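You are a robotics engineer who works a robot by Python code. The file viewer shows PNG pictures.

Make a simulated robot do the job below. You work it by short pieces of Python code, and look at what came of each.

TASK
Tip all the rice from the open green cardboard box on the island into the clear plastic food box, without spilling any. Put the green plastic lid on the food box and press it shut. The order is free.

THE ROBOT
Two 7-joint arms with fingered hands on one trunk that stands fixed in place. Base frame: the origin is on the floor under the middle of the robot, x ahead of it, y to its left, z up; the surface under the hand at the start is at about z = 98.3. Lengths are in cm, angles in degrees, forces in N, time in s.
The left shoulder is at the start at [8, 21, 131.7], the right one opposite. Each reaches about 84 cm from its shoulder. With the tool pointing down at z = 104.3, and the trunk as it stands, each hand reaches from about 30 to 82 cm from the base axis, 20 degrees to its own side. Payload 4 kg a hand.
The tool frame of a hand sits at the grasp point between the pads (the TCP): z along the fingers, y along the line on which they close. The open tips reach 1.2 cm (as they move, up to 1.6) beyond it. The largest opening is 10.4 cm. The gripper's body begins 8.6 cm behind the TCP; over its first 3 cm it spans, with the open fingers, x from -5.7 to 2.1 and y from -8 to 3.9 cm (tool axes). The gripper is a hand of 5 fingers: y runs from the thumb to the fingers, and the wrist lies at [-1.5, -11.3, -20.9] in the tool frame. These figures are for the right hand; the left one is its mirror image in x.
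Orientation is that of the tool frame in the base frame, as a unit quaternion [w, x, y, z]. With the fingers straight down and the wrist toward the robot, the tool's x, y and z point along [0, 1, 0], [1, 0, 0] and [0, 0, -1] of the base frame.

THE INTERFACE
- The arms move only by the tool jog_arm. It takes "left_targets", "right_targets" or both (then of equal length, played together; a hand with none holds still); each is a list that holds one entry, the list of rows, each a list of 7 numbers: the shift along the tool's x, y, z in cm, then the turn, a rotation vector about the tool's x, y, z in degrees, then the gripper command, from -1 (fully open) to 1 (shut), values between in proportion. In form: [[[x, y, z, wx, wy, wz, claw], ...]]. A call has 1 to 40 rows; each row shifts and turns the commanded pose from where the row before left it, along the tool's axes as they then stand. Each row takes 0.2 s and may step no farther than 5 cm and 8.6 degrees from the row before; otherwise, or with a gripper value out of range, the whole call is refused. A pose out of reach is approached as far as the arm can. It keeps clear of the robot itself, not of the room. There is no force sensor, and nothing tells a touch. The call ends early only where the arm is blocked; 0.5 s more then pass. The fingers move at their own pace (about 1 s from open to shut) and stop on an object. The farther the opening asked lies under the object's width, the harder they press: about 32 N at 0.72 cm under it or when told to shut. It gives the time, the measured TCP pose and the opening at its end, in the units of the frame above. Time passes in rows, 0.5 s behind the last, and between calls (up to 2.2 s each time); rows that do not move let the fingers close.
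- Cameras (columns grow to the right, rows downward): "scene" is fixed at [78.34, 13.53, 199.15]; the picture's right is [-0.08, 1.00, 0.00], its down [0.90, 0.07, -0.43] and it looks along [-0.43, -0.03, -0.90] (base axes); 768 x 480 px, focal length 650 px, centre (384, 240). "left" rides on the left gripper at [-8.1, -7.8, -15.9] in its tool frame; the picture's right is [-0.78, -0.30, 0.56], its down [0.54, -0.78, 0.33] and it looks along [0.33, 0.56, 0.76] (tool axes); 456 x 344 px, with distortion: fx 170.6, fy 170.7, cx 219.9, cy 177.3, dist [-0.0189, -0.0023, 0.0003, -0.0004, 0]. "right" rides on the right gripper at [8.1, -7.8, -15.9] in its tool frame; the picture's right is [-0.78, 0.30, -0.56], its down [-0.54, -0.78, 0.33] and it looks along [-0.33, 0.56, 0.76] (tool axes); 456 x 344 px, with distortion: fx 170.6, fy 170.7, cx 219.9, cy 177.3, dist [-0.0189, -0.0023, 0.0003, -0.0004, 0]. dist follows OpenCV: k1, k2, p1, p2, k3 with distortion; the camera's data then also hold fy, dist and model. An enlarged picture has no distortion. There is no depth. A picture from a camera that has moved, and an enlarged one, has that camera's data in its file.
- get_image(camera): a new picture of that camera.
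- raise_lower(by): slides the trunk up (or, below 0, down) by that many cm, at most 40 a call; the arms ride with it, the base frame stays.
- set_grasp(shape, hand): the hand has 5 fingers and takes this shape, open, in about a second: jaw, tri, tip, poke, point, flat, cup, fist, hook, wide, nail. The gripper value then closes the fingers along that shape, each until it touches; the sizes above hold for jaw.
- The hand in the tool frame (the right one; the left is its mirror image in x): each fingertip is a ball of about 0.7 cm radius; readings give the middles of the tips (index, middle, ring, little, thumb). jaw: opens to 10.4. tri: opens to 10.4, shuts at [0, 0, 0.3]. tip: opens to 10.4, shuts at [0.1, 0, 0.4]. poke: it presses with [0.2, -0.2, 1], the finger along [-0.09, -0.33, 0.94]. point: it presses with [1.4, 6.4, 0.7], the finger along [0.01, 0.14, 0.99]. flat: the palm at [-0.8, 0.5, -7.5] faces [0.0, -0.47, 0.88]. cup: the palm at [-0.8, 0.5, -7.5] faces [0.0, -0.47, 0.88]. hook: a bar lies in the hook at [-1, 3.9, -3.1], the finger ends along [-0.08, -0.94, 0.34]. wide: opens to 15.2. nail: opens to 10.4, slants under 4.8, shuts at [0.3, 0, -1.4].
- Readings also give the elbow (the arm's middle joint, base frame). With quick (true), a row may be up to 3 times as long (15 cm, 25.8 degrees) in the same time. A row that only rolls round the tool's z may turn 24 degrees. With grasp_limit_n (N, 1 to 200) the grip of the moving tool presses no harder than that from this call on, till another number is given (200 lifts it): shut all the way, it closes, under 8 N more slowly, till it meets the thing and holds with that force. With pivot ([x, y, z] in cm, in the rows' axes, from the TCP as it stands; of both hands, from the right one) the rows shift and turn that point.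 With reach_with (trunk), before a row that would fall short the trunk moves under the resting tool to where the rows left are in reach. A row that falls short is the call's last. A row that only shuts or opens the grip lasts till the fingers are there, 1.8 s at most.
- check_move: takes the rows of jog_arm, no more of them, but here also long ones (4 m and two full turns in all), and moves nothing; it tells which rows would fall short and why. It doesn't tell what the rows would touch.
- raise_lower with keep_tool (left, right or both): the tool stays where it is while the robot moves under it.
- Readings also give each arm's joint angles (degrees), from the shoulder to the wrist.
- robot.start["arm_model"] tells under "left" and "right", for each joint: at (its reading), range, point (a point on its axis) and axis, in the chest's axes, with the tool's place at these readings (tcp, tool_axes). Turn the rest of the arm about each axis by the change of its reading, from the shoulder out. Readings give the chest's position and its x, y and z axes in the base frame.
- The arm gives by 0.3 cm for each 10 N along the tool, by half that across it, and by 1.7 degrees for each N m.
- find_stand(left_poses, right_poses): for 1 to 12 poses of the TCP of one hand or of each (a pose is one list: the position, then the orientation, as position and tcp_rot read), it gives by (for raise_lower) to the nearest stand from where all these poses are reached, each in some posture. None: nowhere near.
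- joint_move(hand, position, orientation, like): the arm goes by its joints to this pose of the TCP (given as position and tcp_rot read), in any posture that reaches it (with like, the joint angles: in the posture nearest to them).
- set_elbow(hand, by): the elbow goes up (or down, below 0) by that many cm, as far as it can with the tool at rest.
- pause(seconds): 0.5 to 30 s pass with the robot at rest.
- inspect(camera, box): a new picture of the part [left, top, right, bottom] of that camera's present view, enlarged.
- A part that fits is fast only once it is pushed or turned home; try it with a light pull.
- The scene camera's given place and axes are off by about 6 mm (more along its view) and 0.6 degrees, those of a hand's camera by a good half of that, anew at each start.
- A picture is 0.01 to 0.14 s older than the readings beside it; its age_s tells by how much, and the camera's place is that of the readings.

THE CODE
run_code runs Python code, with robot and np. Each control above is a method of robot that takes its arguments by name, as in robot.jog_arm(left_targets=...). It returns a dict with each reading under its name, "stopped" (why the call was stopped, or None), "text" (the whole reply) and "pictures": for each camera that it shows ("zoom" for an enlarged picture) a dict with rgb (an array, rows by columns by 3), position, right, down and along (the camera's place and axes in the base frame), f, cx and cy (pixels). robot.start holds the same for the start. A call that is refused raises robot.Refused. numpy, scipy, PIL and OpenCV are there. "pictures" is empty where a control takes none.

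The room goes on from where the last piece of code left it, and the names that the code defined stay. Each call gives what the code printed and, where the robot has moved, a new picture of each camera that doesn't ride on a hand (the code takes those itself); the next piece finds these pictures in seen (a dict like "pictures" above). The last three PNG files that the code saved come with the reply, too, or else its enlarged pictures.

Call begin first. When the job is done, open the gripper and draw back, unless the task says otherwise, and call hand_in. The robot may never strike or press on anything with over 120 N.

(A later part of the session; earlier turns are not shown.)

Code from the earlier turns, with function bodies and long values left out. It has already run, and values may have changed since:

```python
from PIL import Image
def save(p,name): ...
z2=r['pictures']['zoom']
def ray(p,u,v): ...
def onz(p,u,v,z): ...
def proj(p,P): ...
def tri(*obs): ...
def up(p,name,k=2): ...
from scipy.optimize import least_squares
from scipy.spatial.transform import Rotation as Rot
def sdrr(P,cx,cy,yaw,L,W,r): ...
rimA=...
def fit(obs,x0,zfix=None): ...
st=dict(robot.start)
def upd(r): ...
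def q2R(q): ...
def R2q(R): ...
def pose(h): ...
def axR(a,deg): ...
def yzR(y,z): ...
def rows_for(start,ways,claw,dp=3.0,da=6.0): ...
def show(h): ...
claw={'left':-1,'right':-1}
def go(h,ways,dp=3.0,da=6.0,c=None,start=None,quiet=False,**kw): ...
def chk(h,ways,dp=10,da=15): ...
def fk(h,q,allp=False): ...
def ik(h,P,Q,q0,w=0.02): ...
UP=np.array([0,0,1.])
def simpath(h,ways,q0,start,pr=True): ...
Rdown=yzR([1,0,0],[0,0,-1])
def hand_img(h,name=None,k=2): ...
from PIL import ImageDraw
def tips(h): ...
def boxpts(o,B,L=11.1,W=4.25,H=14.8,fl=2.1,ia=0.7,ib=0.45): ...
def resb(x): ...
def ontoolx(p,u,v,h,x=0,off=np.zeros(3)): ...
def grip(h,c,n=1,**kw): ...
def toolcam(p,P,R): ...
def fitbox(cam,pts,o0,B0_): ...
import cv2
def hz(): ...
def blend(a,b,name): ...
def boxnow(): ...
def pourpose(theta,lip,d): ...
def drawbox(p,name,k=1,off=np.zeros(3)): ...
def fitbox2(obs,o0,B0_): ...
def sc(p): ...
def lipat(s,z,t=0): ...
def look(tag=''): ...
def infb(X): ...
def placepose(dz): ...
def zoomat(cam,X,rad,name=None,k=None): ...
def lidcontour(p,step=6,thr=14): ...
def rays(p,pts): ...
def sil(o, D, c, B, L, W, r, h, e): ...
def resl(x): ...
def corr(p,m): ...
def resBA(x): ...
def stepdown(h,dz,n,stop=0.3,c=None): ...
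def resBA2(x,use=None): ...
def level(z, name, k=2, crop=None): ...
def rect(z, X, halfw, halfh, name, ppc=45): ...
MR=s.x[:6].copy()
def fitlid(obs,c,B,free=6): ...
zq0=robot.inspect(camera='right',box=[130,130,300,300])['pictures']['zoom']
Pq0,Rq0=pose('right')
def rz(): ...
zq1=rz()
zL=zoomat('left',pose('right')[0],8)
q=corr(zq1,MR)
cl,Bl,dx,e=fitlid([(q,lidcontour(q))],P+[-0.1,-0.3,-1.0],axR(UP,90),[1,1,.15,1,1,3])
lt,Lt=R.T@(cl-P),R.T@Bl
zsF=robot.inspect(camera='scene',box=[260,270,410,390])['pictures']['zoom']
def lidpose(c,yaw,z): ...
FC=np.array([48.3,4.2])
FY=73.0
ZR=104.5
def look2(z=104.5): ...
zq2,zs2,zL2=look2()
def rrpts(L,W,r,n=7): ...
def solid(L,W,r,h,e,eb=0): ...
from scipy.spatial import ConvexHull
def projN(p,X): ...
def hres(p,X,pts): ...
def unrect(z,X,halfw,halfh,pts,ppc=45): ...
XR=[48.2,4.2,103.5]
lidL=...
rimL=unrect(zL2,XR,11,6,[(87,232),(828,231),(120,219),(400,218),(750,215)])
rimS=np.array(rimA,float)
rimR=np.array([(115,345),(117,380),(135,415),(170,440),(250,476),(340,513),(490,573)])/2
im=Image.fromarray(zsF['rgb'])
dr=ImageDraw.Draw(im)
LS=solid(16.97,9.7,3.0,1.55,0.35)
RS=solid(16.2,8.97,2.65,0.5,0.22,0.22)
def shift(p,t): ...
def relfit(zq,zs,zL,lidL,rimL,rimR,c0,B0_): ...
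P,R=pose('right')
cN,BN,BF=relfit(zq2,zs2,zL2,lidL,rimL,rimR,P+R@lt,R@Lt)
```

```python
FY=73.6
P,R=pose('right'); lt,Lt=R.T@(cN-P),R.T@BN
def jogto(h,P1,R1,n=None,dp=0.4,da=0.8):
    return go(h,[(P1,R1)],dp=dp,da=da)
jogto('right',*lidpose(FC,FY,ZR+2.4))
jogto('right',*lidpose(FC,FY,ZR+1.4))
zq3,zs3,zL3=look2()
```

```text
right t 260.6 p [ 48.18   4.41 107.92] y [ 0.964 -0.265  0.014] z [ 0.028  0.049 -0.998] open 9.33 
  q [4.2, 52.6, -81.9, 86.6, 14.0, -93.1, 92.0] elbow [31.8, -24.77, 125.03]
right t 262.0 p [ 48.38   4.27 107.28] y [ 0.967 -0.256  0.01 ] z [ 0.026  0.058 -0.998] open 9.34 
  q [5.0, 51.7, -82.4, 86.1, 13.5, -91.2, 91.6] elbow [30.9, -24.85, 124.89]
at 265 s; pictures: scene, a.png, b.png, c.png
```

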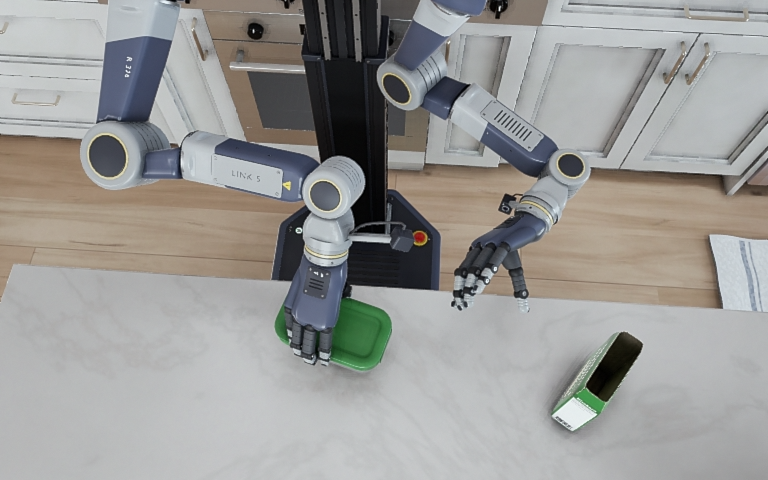

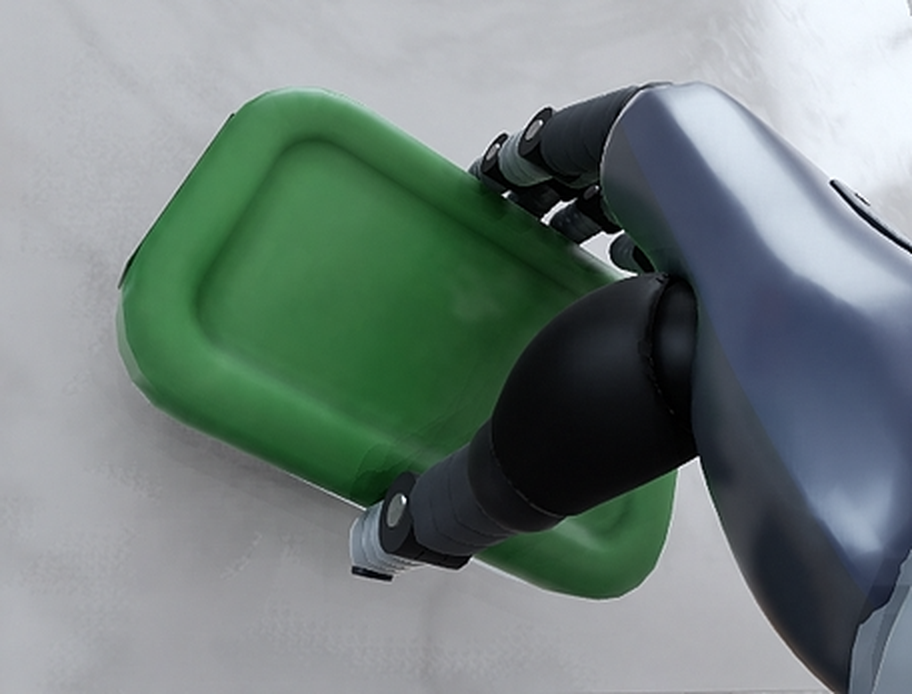

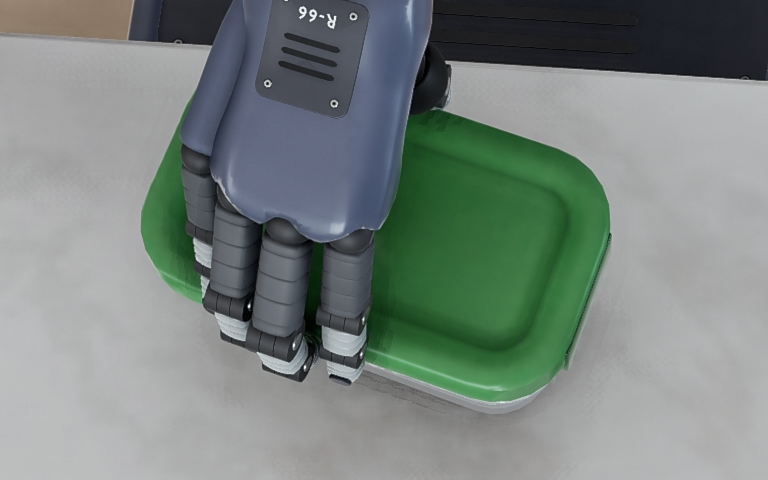

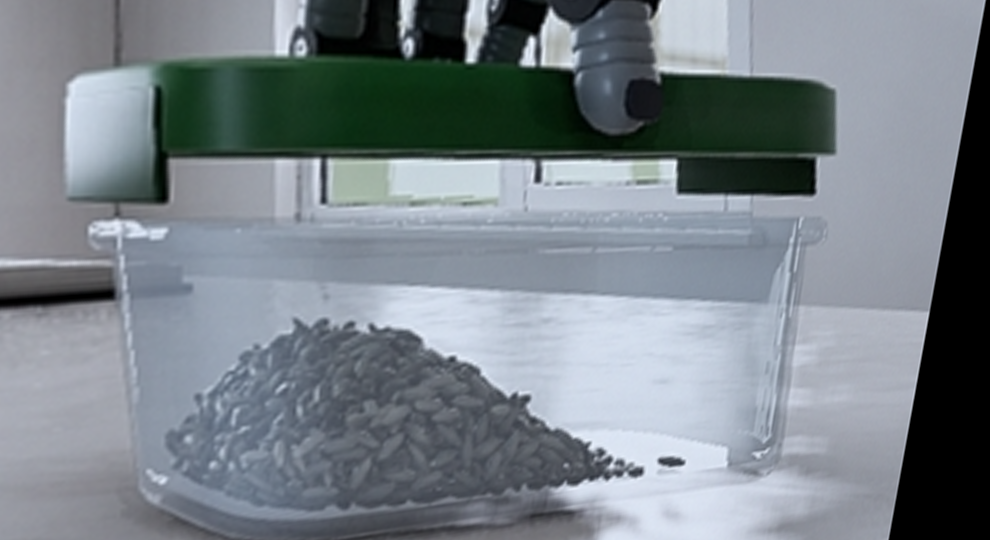

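```python
lidL=unrect(zL3,XR,11,6,[(80,73),(160,61),(280,56),(420,61),(540,67),(700,74),(790,78),(828,84),(837,100),(837,148),(828,155),(660,156),(500,157),(350,157),(200,157)])
rimL=unrect(zL3,XR,11,6,[(87,232),(828,231),(120,219),(400,218),(750,215)])
P,R=pose('right')
cN,BN,BF=relfit(zq3,zs3,zL3,lidL,rimL,None,P+R@lt,R@Lt)
```

```text
x [-0.03 -0.   -0.11 -0.73 -0.03  1.73  0.06 -0.21  0.86 -0.52 -0.04 -0.13  0.24  0.09 -0.12 -0.08] 
sd [0.02 0.03 0.03 0.13 0.19 0.27 0.05 0.02 0.15 0.05 0.07 0.02 0.04 0.03 0.07 0.25] med 0.34
lid in rim frame [-0.   -0.1   1.52] rot [-0.03  0.38  2.02]
at 265 s; pictures: none, as the robot has not moved
```

```python
P,R=pose('right'); lt,Lt=R.T@(cN-P),R.T@BN
FY=73.6
jogto('right',*lidpose(FC,FY,ZR+1.3))
zq4,zs4,zL4=look2()
im=Image.fromarray(zs4['rgb']);dr=ImageDraw.Draw(im)
# expected lid outline when it is exactly over the rim (scene camera offset from the rim fit)
s1=least_squares(lambda x:hres(sc(z2),np.array([x[0],x[1],ZR-0.5])+RS@axR(UP,x[2]).T,rimS)*1.0,[48.3,4.2,73.6]);print(s1.x)
uv,_=projN(sc(zs4),np.array([s1.x[0],s1.x[1],ZR+1.3])+LS@axR(UP,s1.x[2]).T);hv=uv[ConvexHull(uv).vertices]
dr.line([tuple(p) for p in np.vstack([hv,hv[:1]])],fill='red');im.save('b.png')
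```

```text
right t 267.9 p [ 48.17   4.37 106.94] y [ 0.957 -0.289  0.011] z [ 0.031  0.063 -0.998] open 9.46 
  q [4.4, 51.1, -82.2, 85.8, 12.5, -92.0, 93.6] elbow [30.91, -24.72, 124.59]
[48.50354674  4.5004628  73.60765133]
at 271 s; pictures: scene, a.png, c.png, b.png
```

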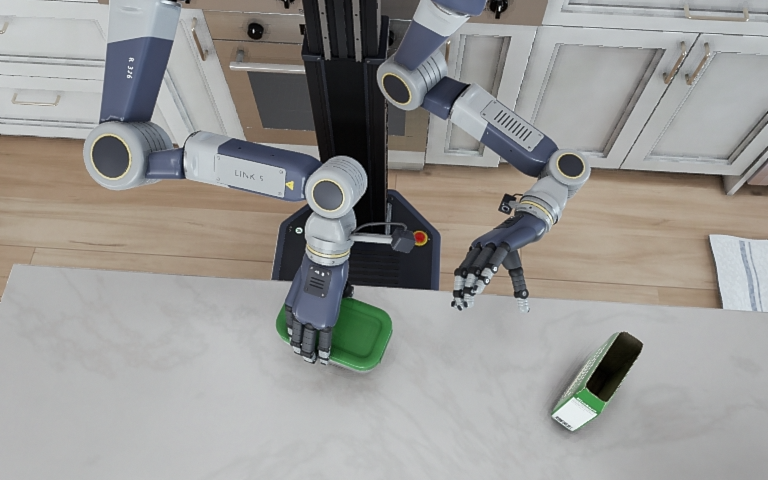

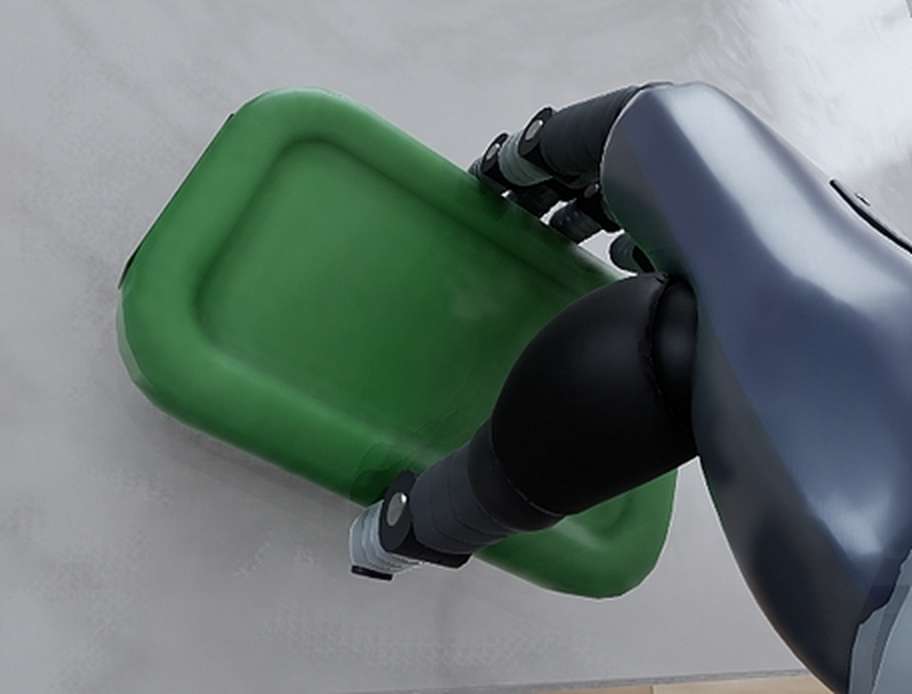

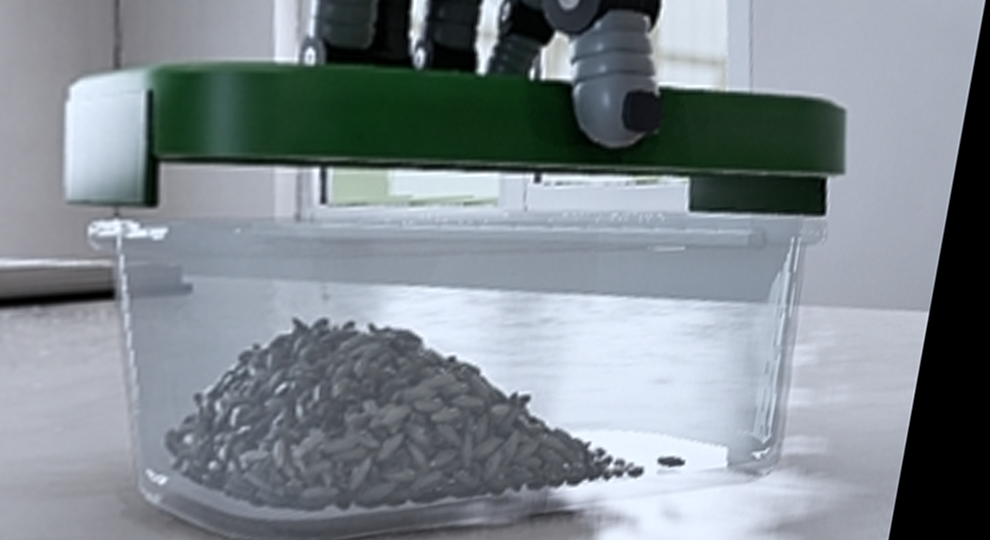

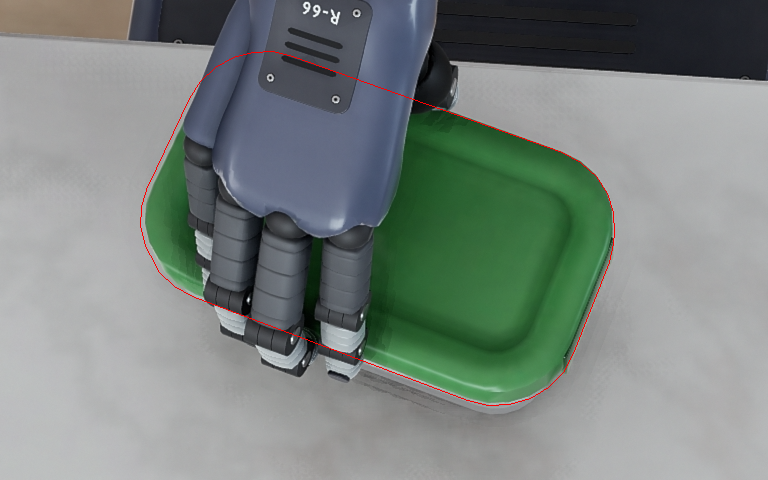

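```python
def nudge(h,dp=(0,0,0),rot=(0,0,0),n=1,**kw):
    P,R=pose(h);a=R.T@np.array(dp,float)/n;w=R.T@np.array(rot,float)/n
    r=upd(robot.jog_arm(**{h+'_targets':[[[*a.tolist(),*w.tolist(),float(claw[h])]]*n]},**kw))
    P,R=pose(h);print(P,'z',R[:,2].round(3),'open',st[h+'_opening'],r['stopped']);return r
FBu=axR(UP,FY)[:,0];FBv=axR(UP,FY)[:,1]
def side(name=None):
    zL=robot.inspect(camera='left',box=sidebox)['pictures']['zoom'];return rect(zL,[48.2,4.2,104.5],11,3,name)
p=robot.get_image(camera='left')['pictures']['left']
pts=projN(p,np.array([48.2,4.2,104.5])+solid(19,11.5,2,5,0.1)@axR(UP,FY).T-[0,0,2.5])[0]
sidebox=[int(pts[:,0].min()),int(pts[:,1].min()),int(pts[:,0].max()),int(pts[:,1].max())];print(sidebox)
ims=[]
nudge('right',(0,0,0),0.7*FBv)
for i in range(4):
    nudge('right',(0,0,-0.4),n=2); ims.append(side())
Image.fromarray(np.vstack(ims)).save('a.png')
zq5=rz();blend(zq4,zq5,'b.png')
```

```text
[255, -11, 298, 139]
[ 48.16   4.17 106.93] z [ 0.031  0.045 -0.998] open 9.34 None
[ 48.31   4.33 106.4 ] z [ 0.028  0.049 -0.998] open 9.34 None
Traceback (most recent call last):
  File "code56", line 15, in <module>
    nudge('right',(0,0,-0.4),n=2); ims.append(side())
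                                              ~~~~^^
  File "code56", line 8, in side
    zL=robot.inspect(camera='left',box=sidebox)['pictures']['zoom'];return rect(zL,[48.2,4.2,104.5],11,3,name)
       ~~~~~~~~~~~~~^^^^^^^^^^^^^^^^^^^^^^^^^^^
Refused: -11 is not a number from 0 to 344
at 276 s; pictures: scene
```

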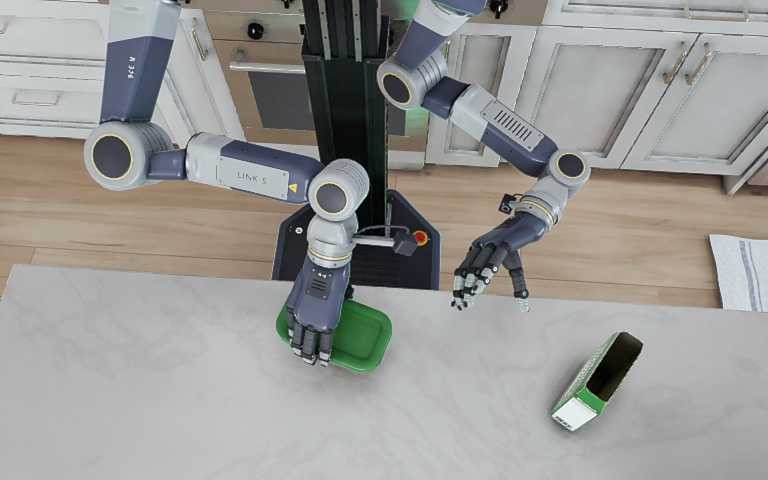

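```python
sidebox=[255,5,298,139]
ims=[side()]
for i in range(3):
    nudge('right',(0,0,-0.4),n=2); ims.append(side())
Image.fromarray(np.vstack(ims)).save('a.png')
zq5=rz();blend(zq4,zq5,'b.png')
```

```text
[ 48.24   4.33 106.13] z [ 0.028  0.049 -0.998] open 9.41 None
[ 48.44   4.28 105.85] z [ 0.03   0.047 -0.998] open 9.43 None
[ 48.43   4.36 105.75] z [ 0.03   0.05  -0.998] open 9.36 None
at 284 s; pictures: scene, a.png, b.png
```

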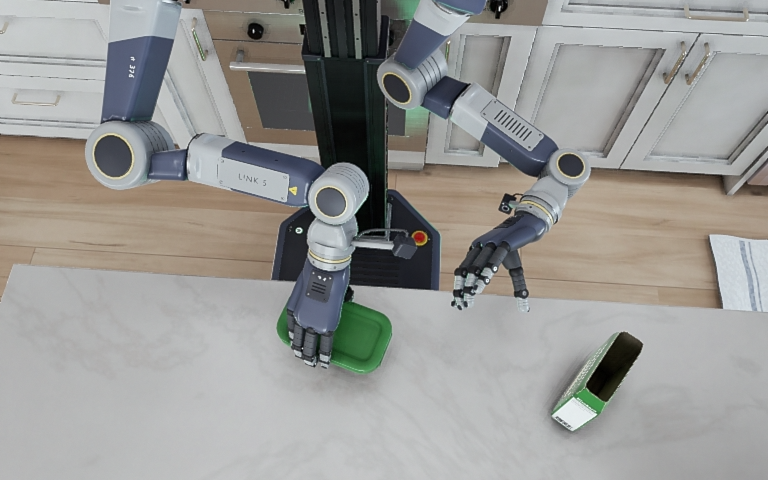

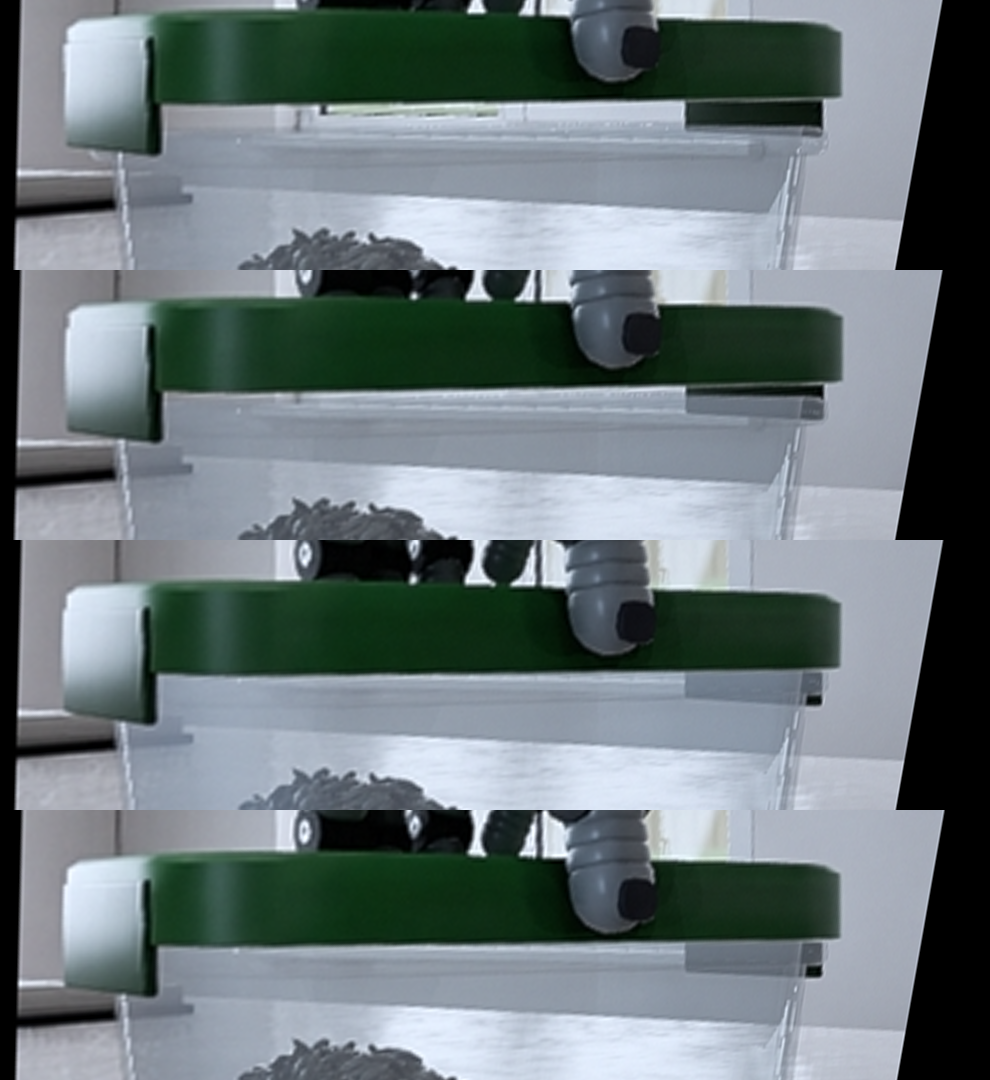

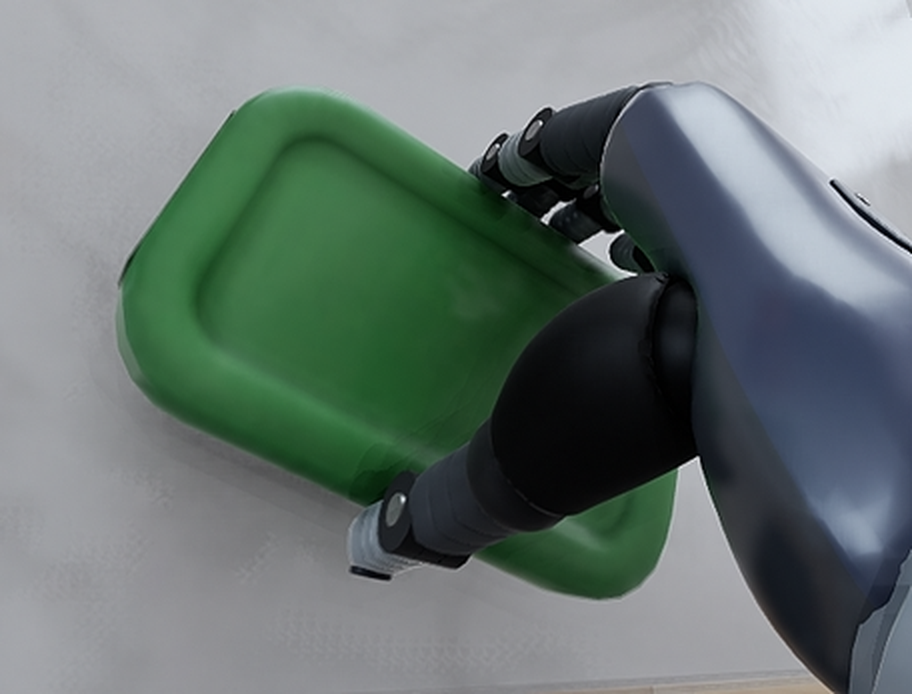

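```python
nudge('right',(0,0,0.2))
grip('right',-0.35,3); grip('right',-0.65,3)
P,R=pose('right')
Rp=axR(UP,FY-90)@Rdown
go('right',[(P+[0,0,7],R),(np.array([47,-9,116.]),Rp)],dp=1.5)
zL5=zoomat('left',XR,8); rect(zL5,XR,11,6,'c.png')
zs5=robot.inspect(camera='scene',box=[260,270,410,390])['pictures']['zoom']
def outline(zs,name,h,c=None):
    c=s1.x if c is None else c
    im=Image.fromarray(zs['rgb']);dr=ImageDraw.Draw(im)
    uv,_=projN(sc(zs),np.array([c[0],c[1],ZR+h])+LS@axR(UP,c[2]).T);hv=uv[ConvexHull(uv).vertices]
    dr.line([tuple(p) for p in np.vstack([hv,hv[:1]])],fill='red');im.save(name)
outline(zs5,'b.png',0)
ct=lidcontour(zs5,3)
s2=least_squares(lambda x:hres(sc(zs5),np.array([x[0],x[1],ZR])+LS@axR(UP,x[2]).T,ct),s1.x,loss='soft_l1',f_scale=0.05);print(s2.x,s2.x-s1.x)
zq6=zoomat('right',[48.3,4.2,104],8.5,'a.png')
```

```text
[ 48.43   4.36 105.78] z [ 0.029  0.051 -0.998] open 9.33 None
right open 9.62 [[0.64, 5.39, 0.37], [-1.03, 5.77, 0.37], [-2.77, 5.77, -0.06], [-4.28, 5.36, -1.77], [0.02, -6.03, 0.14]] None
right open 12.07 [[0.59, 6.95, -0.2], [-1.06, 6.95, -0.14], [-2.72, 7.03, -0.6], [-4.23, 6.64, -2.7], [0.03, -6.97, -0.53]] None
right t 297.7 p [ 46.68  -9.04 115.89] y [ 0.959 -0.284 -0.003] z [-0.003  0.    -1.   ] open 12.07 
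  q [29.1, 56.9, -81.5, 109.9, 22.0, -103.8, 79.3] elbow [29.15, -34.77, 126.99]
[48.75386008  4.71648212 74.02928739] [0.25031335 0.21601932 0.42163606]
at 301 s; pictures: scene, c.png, b.png, a.png
```

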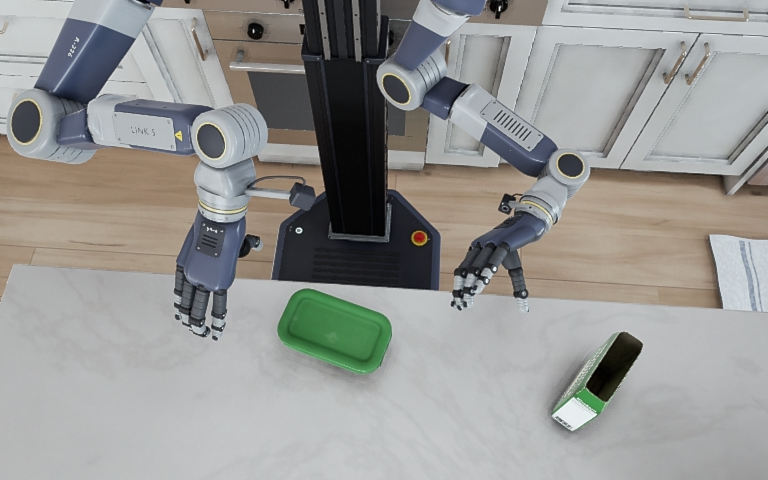

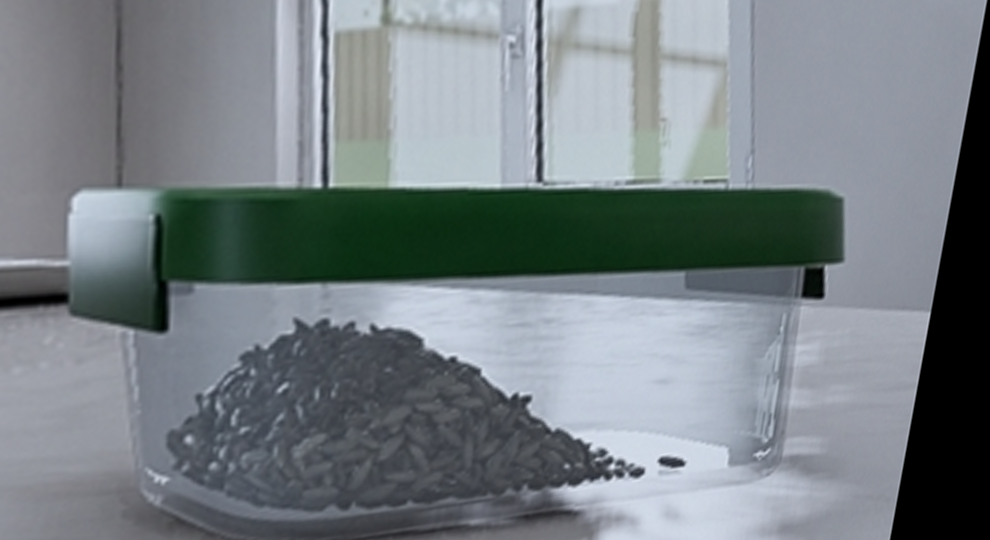

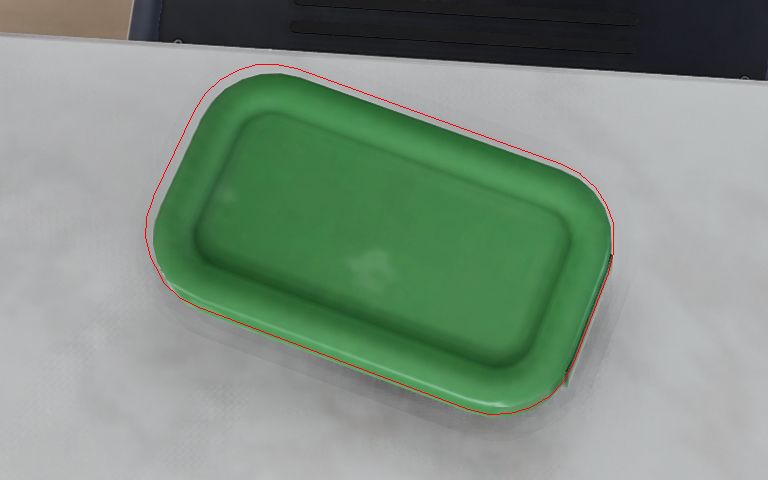

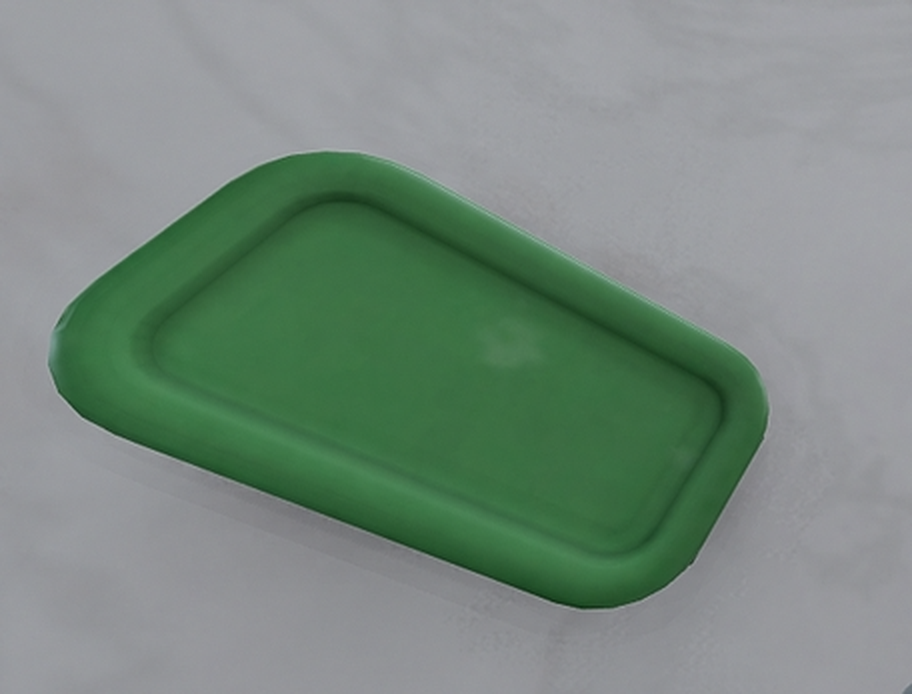

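```python
r=upd(robot.set_grasp(shape='fist',hand='right'));print(st['right_opening'],st['right_fingertips'])
grip('right',1,5,grasp_limit_n=200)
go('right',[(np.array([48.3,4.2,109.])+Rp@np.array([1.0,-2.0,0]),Rp)],dp=1.5)
zL6=zoomat('left',[48.2,4.2,108],8); rect(zL6,[48.2,4.2,109],11,7,'c.png')
zs6=robot.inspect(camera='scene',box=[260,250,410,390])['pictures']['zoom'];save(zs6,'b.png')
up(rz(),'a.png')
```

```text
0.01 [[0.41, -0.6, -5.73], [-0.86, -0.74, -5.49], [-2.52, -1.04, -5.78], [-3.77, -1.02, -6.21], [2.1, 2.03, -1.93]]
right open 0.01 [[0.54, -0.62, -5.75], [-0.97, -0.7, -5.75], [-2.51, -1.05, -6.21], [-3.7, -0.91, -6.7], [1.88, 1.82, -1.83]] None
right t 309.3 p [ 46.84   5.81 109.24] y [ 0.959 -0.284  0.   ] z [-0.    -0.003 -1.   ] open 0.01 
  q [-2.0, 54.5, -78.9, 84.7, 16.2, -99.3, 92.6] elbow [32.2, -22.28, 125.93]
at 312 s; pictures: scene, c.png, b.png, a.png
```

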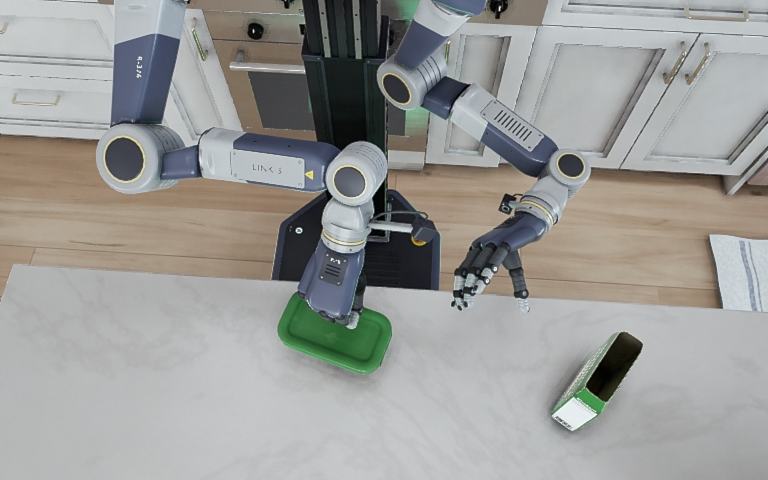

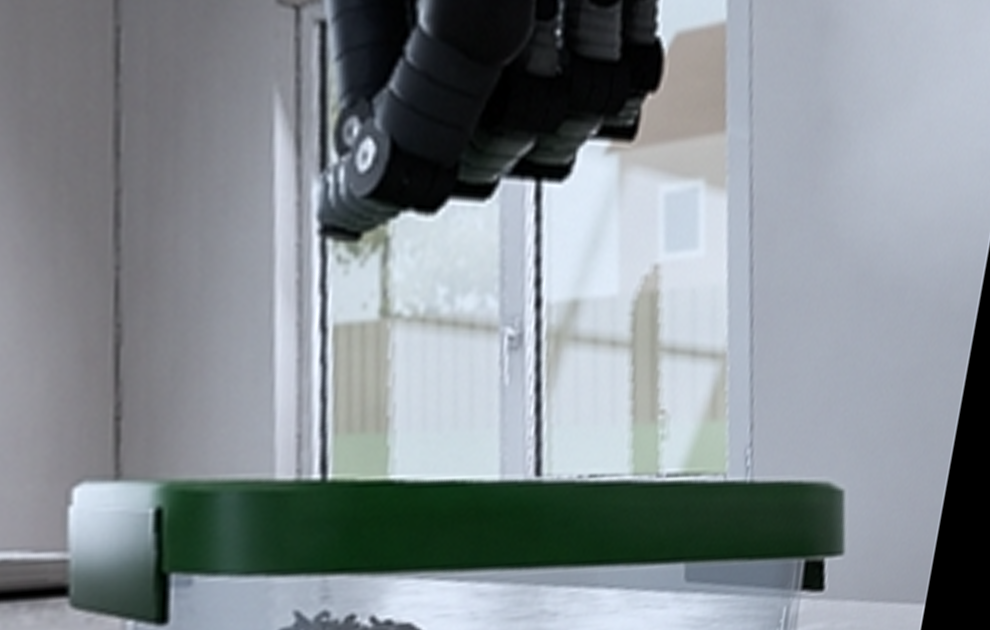

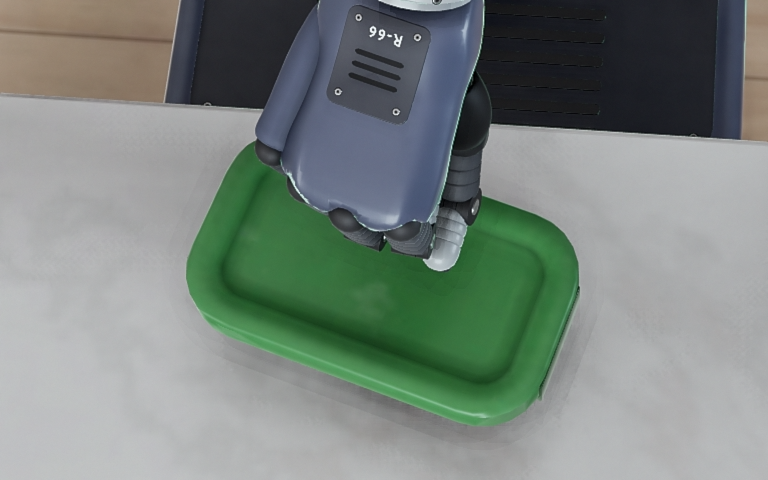

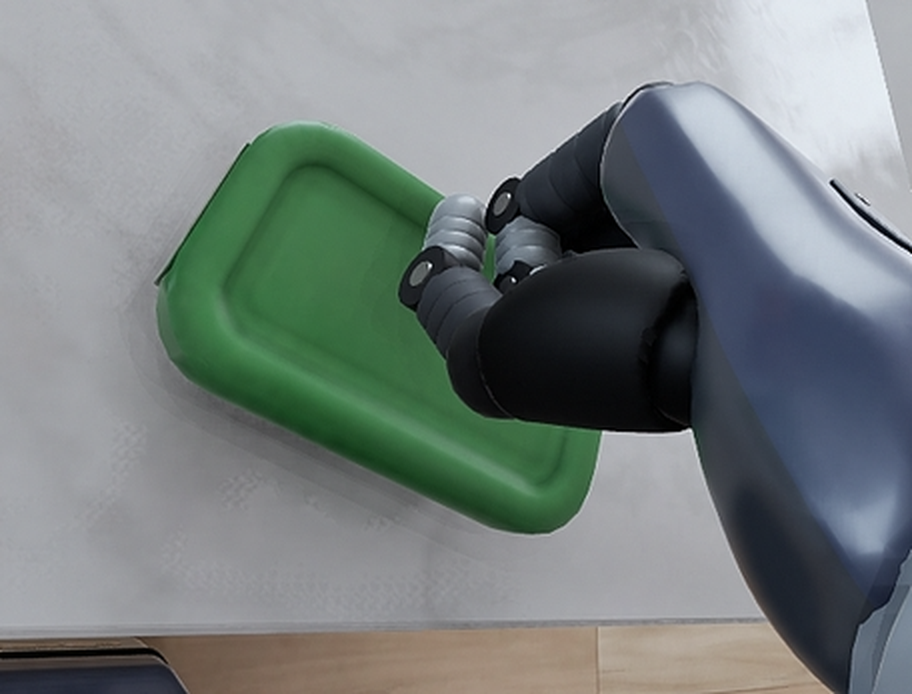

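```python
go('right',[(np.array([48.3,4.4,110.]),Rp)],dp=1.5,quiet=True)
r=upd(robot.set_grasp(shape='jaw',hand='right'))
grip('right',1,6,grasp_limit_n=200)
go('right',[(np.array([48.3,4.4,106.8]),Rp)],dp=1)
def lidh(im):
    g=im.astype(float);g=g[...,1]-(g[...,0]+g[...,2])/2;lum=im.astype(float).mean(2);out=[]
    for u in (220,330,720,800):
        col=lum[:,u-8:u+8].mean(1);d=np.diff(col)
        t=np.argmin(d[70:150])+70;b=np.argmax(d[160:240])+160
        f=lambda i:(np.arange(i-3,i+4)*abs(d[i-3:i+4])).sum()/abs(d[i-3:i+4]).sum()
        out.append((round(104.5+(135-f(t))/45,2),round(104.5+(135-f(b))/45,2)))
    return [(float(a),float(b)) for a,b in out]
im0=side('a.png');print(lidh(im0))
z0=pose('right')[0][2];cmd=z0;ims=[im0]
def press(n,dz=0.2,maxlag=0.8):
    global cmd
    for i in range(n):
        P,R=pose('right');r=upd(robot.jog_arm(right_targets=[[[*(R.T@np.array([0,0,-dz])).tolist(),0,0,0,1.0]]]));cmd-=dz
        P,R=pose('right');im=side();ims.append(im)
        print(round(cmd,2),P,'lag',round(P[2]-cmd,2),R[:,2].round(3),[t[2] for t in st['right_fingertips']],lidh(im),r['stopped'])
        if P[2]-cmd>maxlag or r['stopped']: break
press(12,0.2,0.6)
Image.fromarray(np.vstack([ims[0],ims[-2],ims[-1]])).save('a.png')
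```

```text
right open 1.49 [[0.56, 4.64, 0.35], [-1.11, 0.26, 0.4], [-2.7, 1.42, -0.02], [-4.17, 1.54, -1.15], [0.09, -0.17, 0.29]] None
right t 324.8 p [ 48.55   4.28 106.7 ] y [ 0.959 -0.284  0.   ] z [-0.    -0.003 -1.   ] open 0.11 
  q [1.2, 52.9, -80.9, 81.9, 14.9, -93.7, 91.4] elbow [31.75, -23.34, 125.31]
[(105.36, 103.23), (105.35, 103.26), (105.33, 103.56), (105.32, 102.9)]
106.5 [ 48.36   4.44 106.6 ] lag 0.1 [ 0.  0. -1.] [0.37, 0.2, -0.13, -1.12, -0.11] [(105.36, 103.23), (105.35, 103.25), (105.33, 103.56), (105.32, 102.9)] None
106.3 [ 48.42   4.41 106.38] lag 0.08 [ 0.  0. -1.] [0.37, 0.2, -0.13, -1.12, -0.11] [(105.36, 103.23), (105.35, 103.25), (105.33, 103.56), (105.32, 102.9)] None
106.1 [ 48.48   4.42 106.16] lag 0.06 [ 0.  0. -1.] [0.37, 0.2, -0.13, -1.12, -0.11] [(105.36, 103.23), (105.35, 103.25), (105.33, 103.56), (105.32, 102.9)] None
105.9 [ 48.46   4.27 105.79] lag -0.11 [ 0.  0. -1.] [0.36, 0.2, -0.13, -1.12, -0.11] [(105.36, 103.23), (105.35, 103.25), (105.33, 103.55), (105.32, 102.9)] None
105.7 [ 48.42   4.25 105.82] lag 0.12 [ 0.002  0.001 -1.   ] [0.36, 0.2, -0.13, -1.12, -0.11] [(105.35, 103.22), (105.34, 103.25), (105.33, 103.55), (105.31, 102.9)] None
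105.5 [ 48.45   4.26 105.8 ] lag 0.3 [ 0.002  0.004 -1.   ] [0.44, 0.2, -0.13, -1.12, -0.11] [(105.34, 103.21), (105.35, 103.25), (105.33, 103.55), (105.31, 102.9)] None
105.3 [ 48.45   4.26 105.79] lag 0.49 [ 0.006  0.005 -1.   ] [0.44, 0.2, -0.13, -1.12, -0.11] [(105.32, 103.21), (105.34, 103.24), (105.32, 103.54), (105.31, 102.89)] None
105.1 [ 48.54   4.35 105.83] lag 0.73 [ 0.012  0.001 -1.   ] [0.44, 0.2, -0.13, -1.12, -0.11] [(105.31, 103.18), (105.32, 103.21), (105.3, 103.52), (105.28, 103.59)] None
at 337 s; pictures: scene, a.png
```

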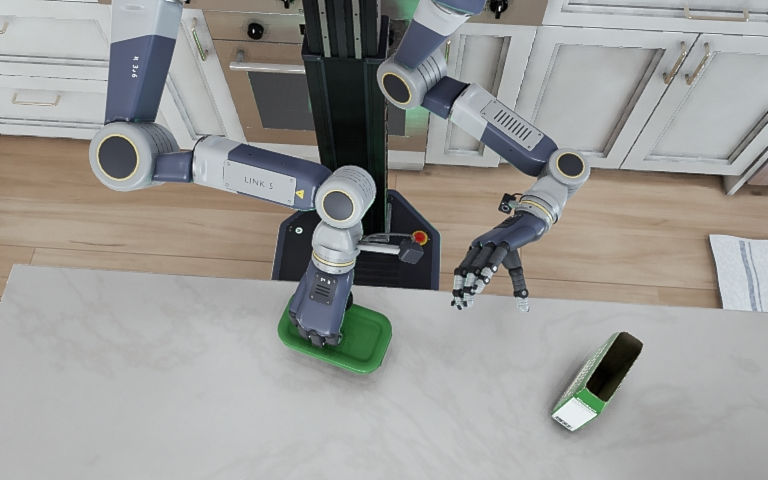

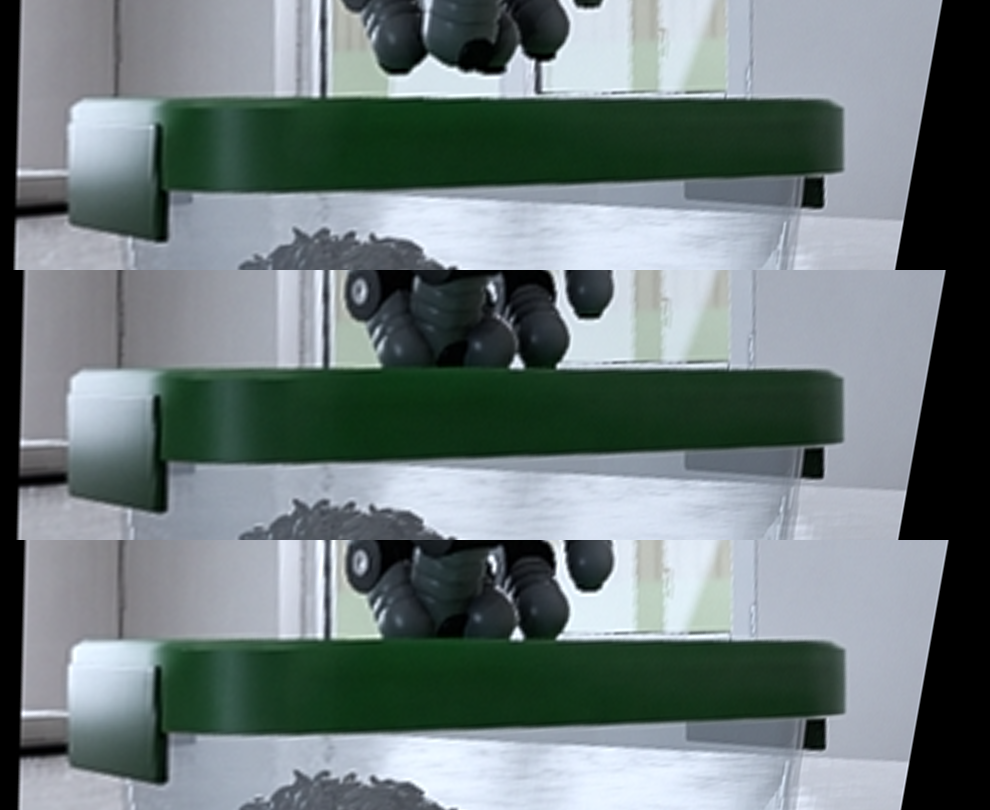

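```python
def relh(im,ref=im0):
    g=lambda a:cv2.cvtColor(a,cv2.COLOR_RGB2GRAY).astype(np.float32)
    def sh(y0,y1,x0,x1,m=25):
        t=g(ref)[y0:y1,x0:x1];yy0=max(0,y0-m);w=g(im)[yy0:min(270,y1+m),x0-m:x1+m]
        c=cv2.matchTemplate(w,t,cv2.TM_CCOEFF_NORMED);j,i=np.unravel_index(c.argmax(),c.shape)
        s=0
        if 0<j<c.shape[0]-1: a,b,d=c[j-1,i],c[j,i],c[j+1,i];s=0.5*(a-d)/(a-2*b+d)
        return (yy0+j+s-y0)/45
    rice=sh(222,255,280,430)
    return [round(float(v),2) for v in (rice-sh(140,215,140,260),rice-sh(90,190,790,860))]
def press(n,dz=0.2,maxlag=0.8):
    global cmd
    for i in range(n):
        P,R=pose('right');r=upd(robot.jog_arm(right_targets=[[[*(R.T@np.array([0,0,-dz])).tolist(),0,0,0,1.0]]]));cmd-=dz
        P,R=pose('right');im=side();ims.append(im);h=relh(im)
        print(round(cmd,2),P,'lag',round(P[2]-cmd,2),R[:,2].round(3),[t[2] for t in st['right_fingertips']],'lid rise L,R',h,r['stopped'])
        if P[2]-cmd>maxlag or r['stopped']: break
print(relh(ims[-1]))
press(6,0.2,1.4)
Image.fromarray(np.vstack([ims[0],ims[-2],ims[-1]])).save('a.png')
```

```text
[-0.0, 0.01]
104.9 [ 48.71   4.38 105.76] lag 0.86 [ 0.015  0.004 -1.   ] [0.44, 0.2, -0.13, -1.12, -0.11] lid rise L,R [-0.01, 0.01] None
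104.7 [ 48.75   4.38 105.73] lag 1.03 [ 0.015  0.006 -1.   ] [0.26, 0.2, -0.13, -1.12, -0.11] lid rise L,R [-0.0, 0.01] None
104.5 [ 48.7    4.33 105.61] lag 1.11 [ 0.021  0.008 -1.   ] [0.26, 0.2, -0.13, -1.12, -0.11] lid rise L,R [-0.01, -0.01] None
104.3 [ 48.75   4.32 105.59] lag 1.29 [ 0.021  0.008 -1.   ] [0.28, 0.2, -0.13, -1.12, -0.11] lid rise L,R [-0.01, -0.01] None
104.1 [ 48.71   4.28 105.73] lag 1.63 [ 0.024  0.008 -1.   ] [0.28, 0.2, -0.13, -1.12, -0.11] lid rise L,R [-0.01, -0.01] None
at 345 s; pictures: scene, a.png
```

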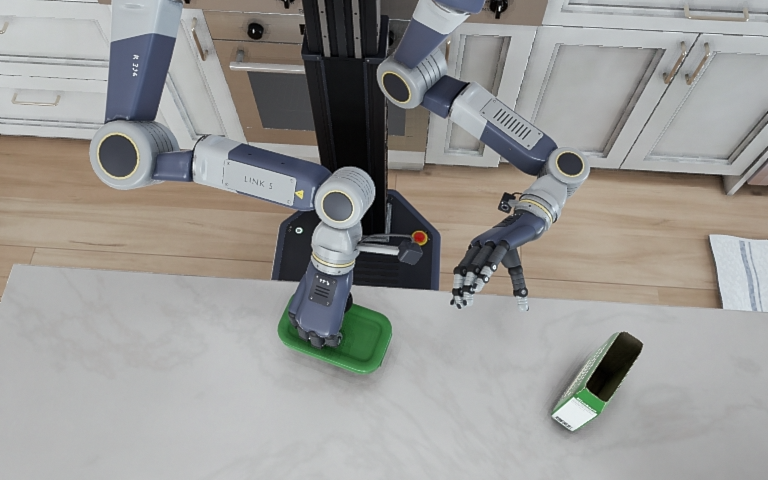

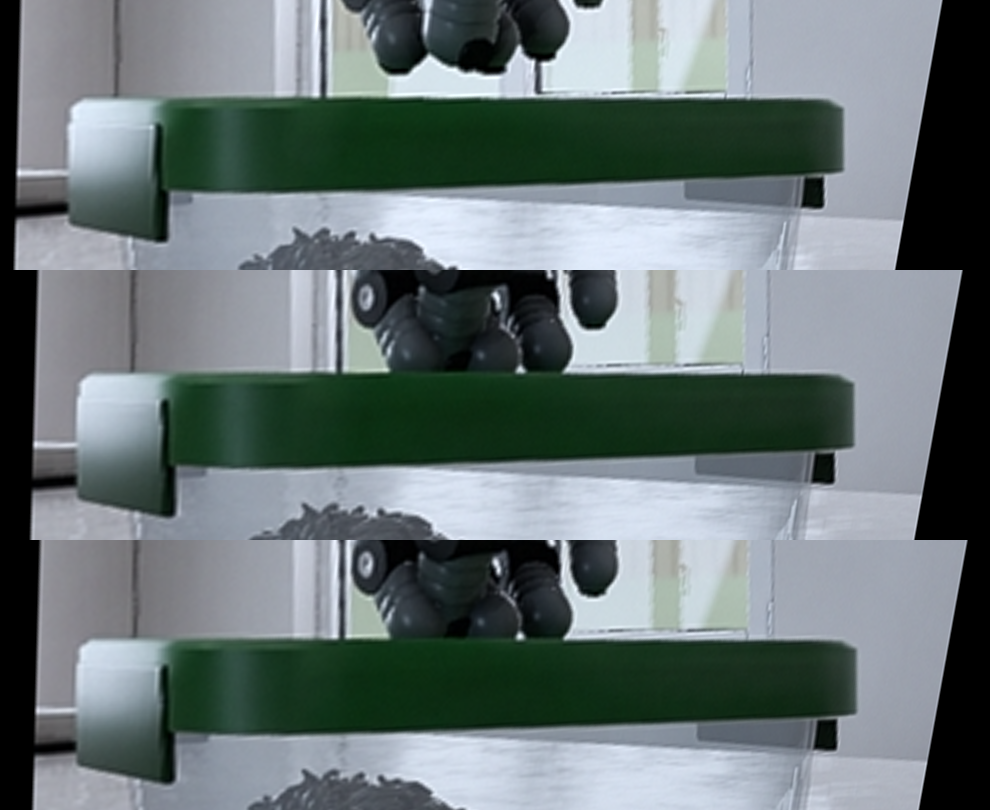

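```python
nudge('right',(0,0,3.2),n=6)
print(relh(side()))
for s_ in (4.3,-3.8):
    go('right',[(np.array([48.3,4.3,107.2])+s_*FBu-0.2*np.array([1,0,0]),Rp)],dp=1.2,quiet=True)
    go('right',[(np.array([48.3,4.3,106.1])+s_*FBu-0.2*np.array([1,0,0]),Rp)],dp=0.5)
    cmd=pose('right')[0][2]
    press(6,0.3,1.15)
    nudge('right',(0,0,2.8),n=6); print(relh(side()))
Image.fromarray(np.vstack([ims[0],ims[-1],side()])).save('a.png')
```

```text
[ 48.58   4.49 107.38] z [ 0.  0. -1.] open 0.0 None
[0.08, 0.05]
right t 352.2 p [ 49.17   8.46 106.23] y [ 0.962 -0.275 -0.003] z [-0.003  0.    -1.   ] open 0.0 
  q [-7.9, 55.3, -78.1, 72.6, 16.6, -91.3, 92.7] elbow [32.5, -19.52, 126.33]
105.93 [ 49.28   8.38 105.81] lag -0.12 [-0.003  0.    -1.   ] [0.36, 0.2, -0.13, -1.12, -0.11] lid rise L,R [0.08, 0.05] None
105.63 [ 49.41   8.41 105.77] lag 0.14 [ 0.004  0.001 -1.   ] [0.36, 0.2, -0.13, -1.12, -0.11] lid rise L,R [0.06, 0.08] None
105.33 [ 49.43   8.4  105.74] lag 0.41 [ 0.006  0.005 -1.   ] [0.37, 0.2, -0.13, -1.12, -0.11] lid rise L,R [0.07, 0.06] None
105.03 [ 49.45   8.36 105.78] lag 0.75 [ 0.009  0.004 -1.   ] [0.29, 0.2, -0.13, -1.12, -0.11] lid rise L,R [0.06, 0.07] None
104.73 [ 49.59   8.32 105.78] lag 1.05 [ 0.014  0.005 -1.   ] [0.27, 0.2, -0.13, -1.12, -0.11] lid rise L,R [0.05, 0.07] None
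104.43 [ 49.69   8.28 105.75] lag 1.32 [ 0.02   0.007 -1.   ] [0.27, 0.2, -0.13, -1.12, -0.11] lid rise L,R [0.05, 0.09] None
[ 49.46   8.39 107.32] z [-0.003  0.    -1.   ] open 0.0 None
[0.08, 0.04]
right t 366.3 p [ 47.07   0.58 106.06] y [ 0.959 -0.283  0.009] z [ 0.008 -0.007 -1.   ] open 0.0 
  q [9.9, 50.3, -86.3, 89.3, 12.5, -94.4, 91.4] elbow [29.97, -27.12, 124.35]
105.76 [ 47.12   0.73 105.83] lag 0.07 [ 0.008 -0.007 -1.   ] [0.38, 0.2, -0.13, -1.12, -0.05] lid rise L,R [0.09, 0.04] None
105.46 [ 47.16   0.72 105.8 ] lag 0.34 [ 0.011 -0.002 -1.   ] [0.38, 0.2, -0.13, -1.12, -0.05] lid rise L,R [0.09, 0.04] None
105.16 [ 47.36   0.66 105.78] lag 0.62 [ 0.018 -0.004 -1.   ] [0.26, 0.2, -0.13, -1.12, -0.05] lid rise L,R [0.08, 0.05] None
104.86 [ 47.41   0.67 105.75] lag 0.89 [ 0.02 -0.   -1.  ] [0.26, 0.2, -0.13, -1.12, -0.08] lid rise L,R [0.09, 0.05] None
104.56 [ 47.33   0.77 105.61] lag 1.05 [ 0.023 -0.    -1.   ] [0.27, 0.2, -0.13, -1.12, -0.08] lid rise L,R [0.09, 0.05] None
104.26 [ 47.36   0.77 105.59] lag 1.33 [ 0.026  0.002 -1.   ] [0.2, 0.2, -0.13, -1.12, -0.08] lid rise L,R [0.08, 0.05] None
[ 47.14   0.72 107.1 ] z [ 0.009 -0.008 -1.   ] open 0.0 None
[0.08, 0.06]
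at 377 s; pictures: scene, a.png
```

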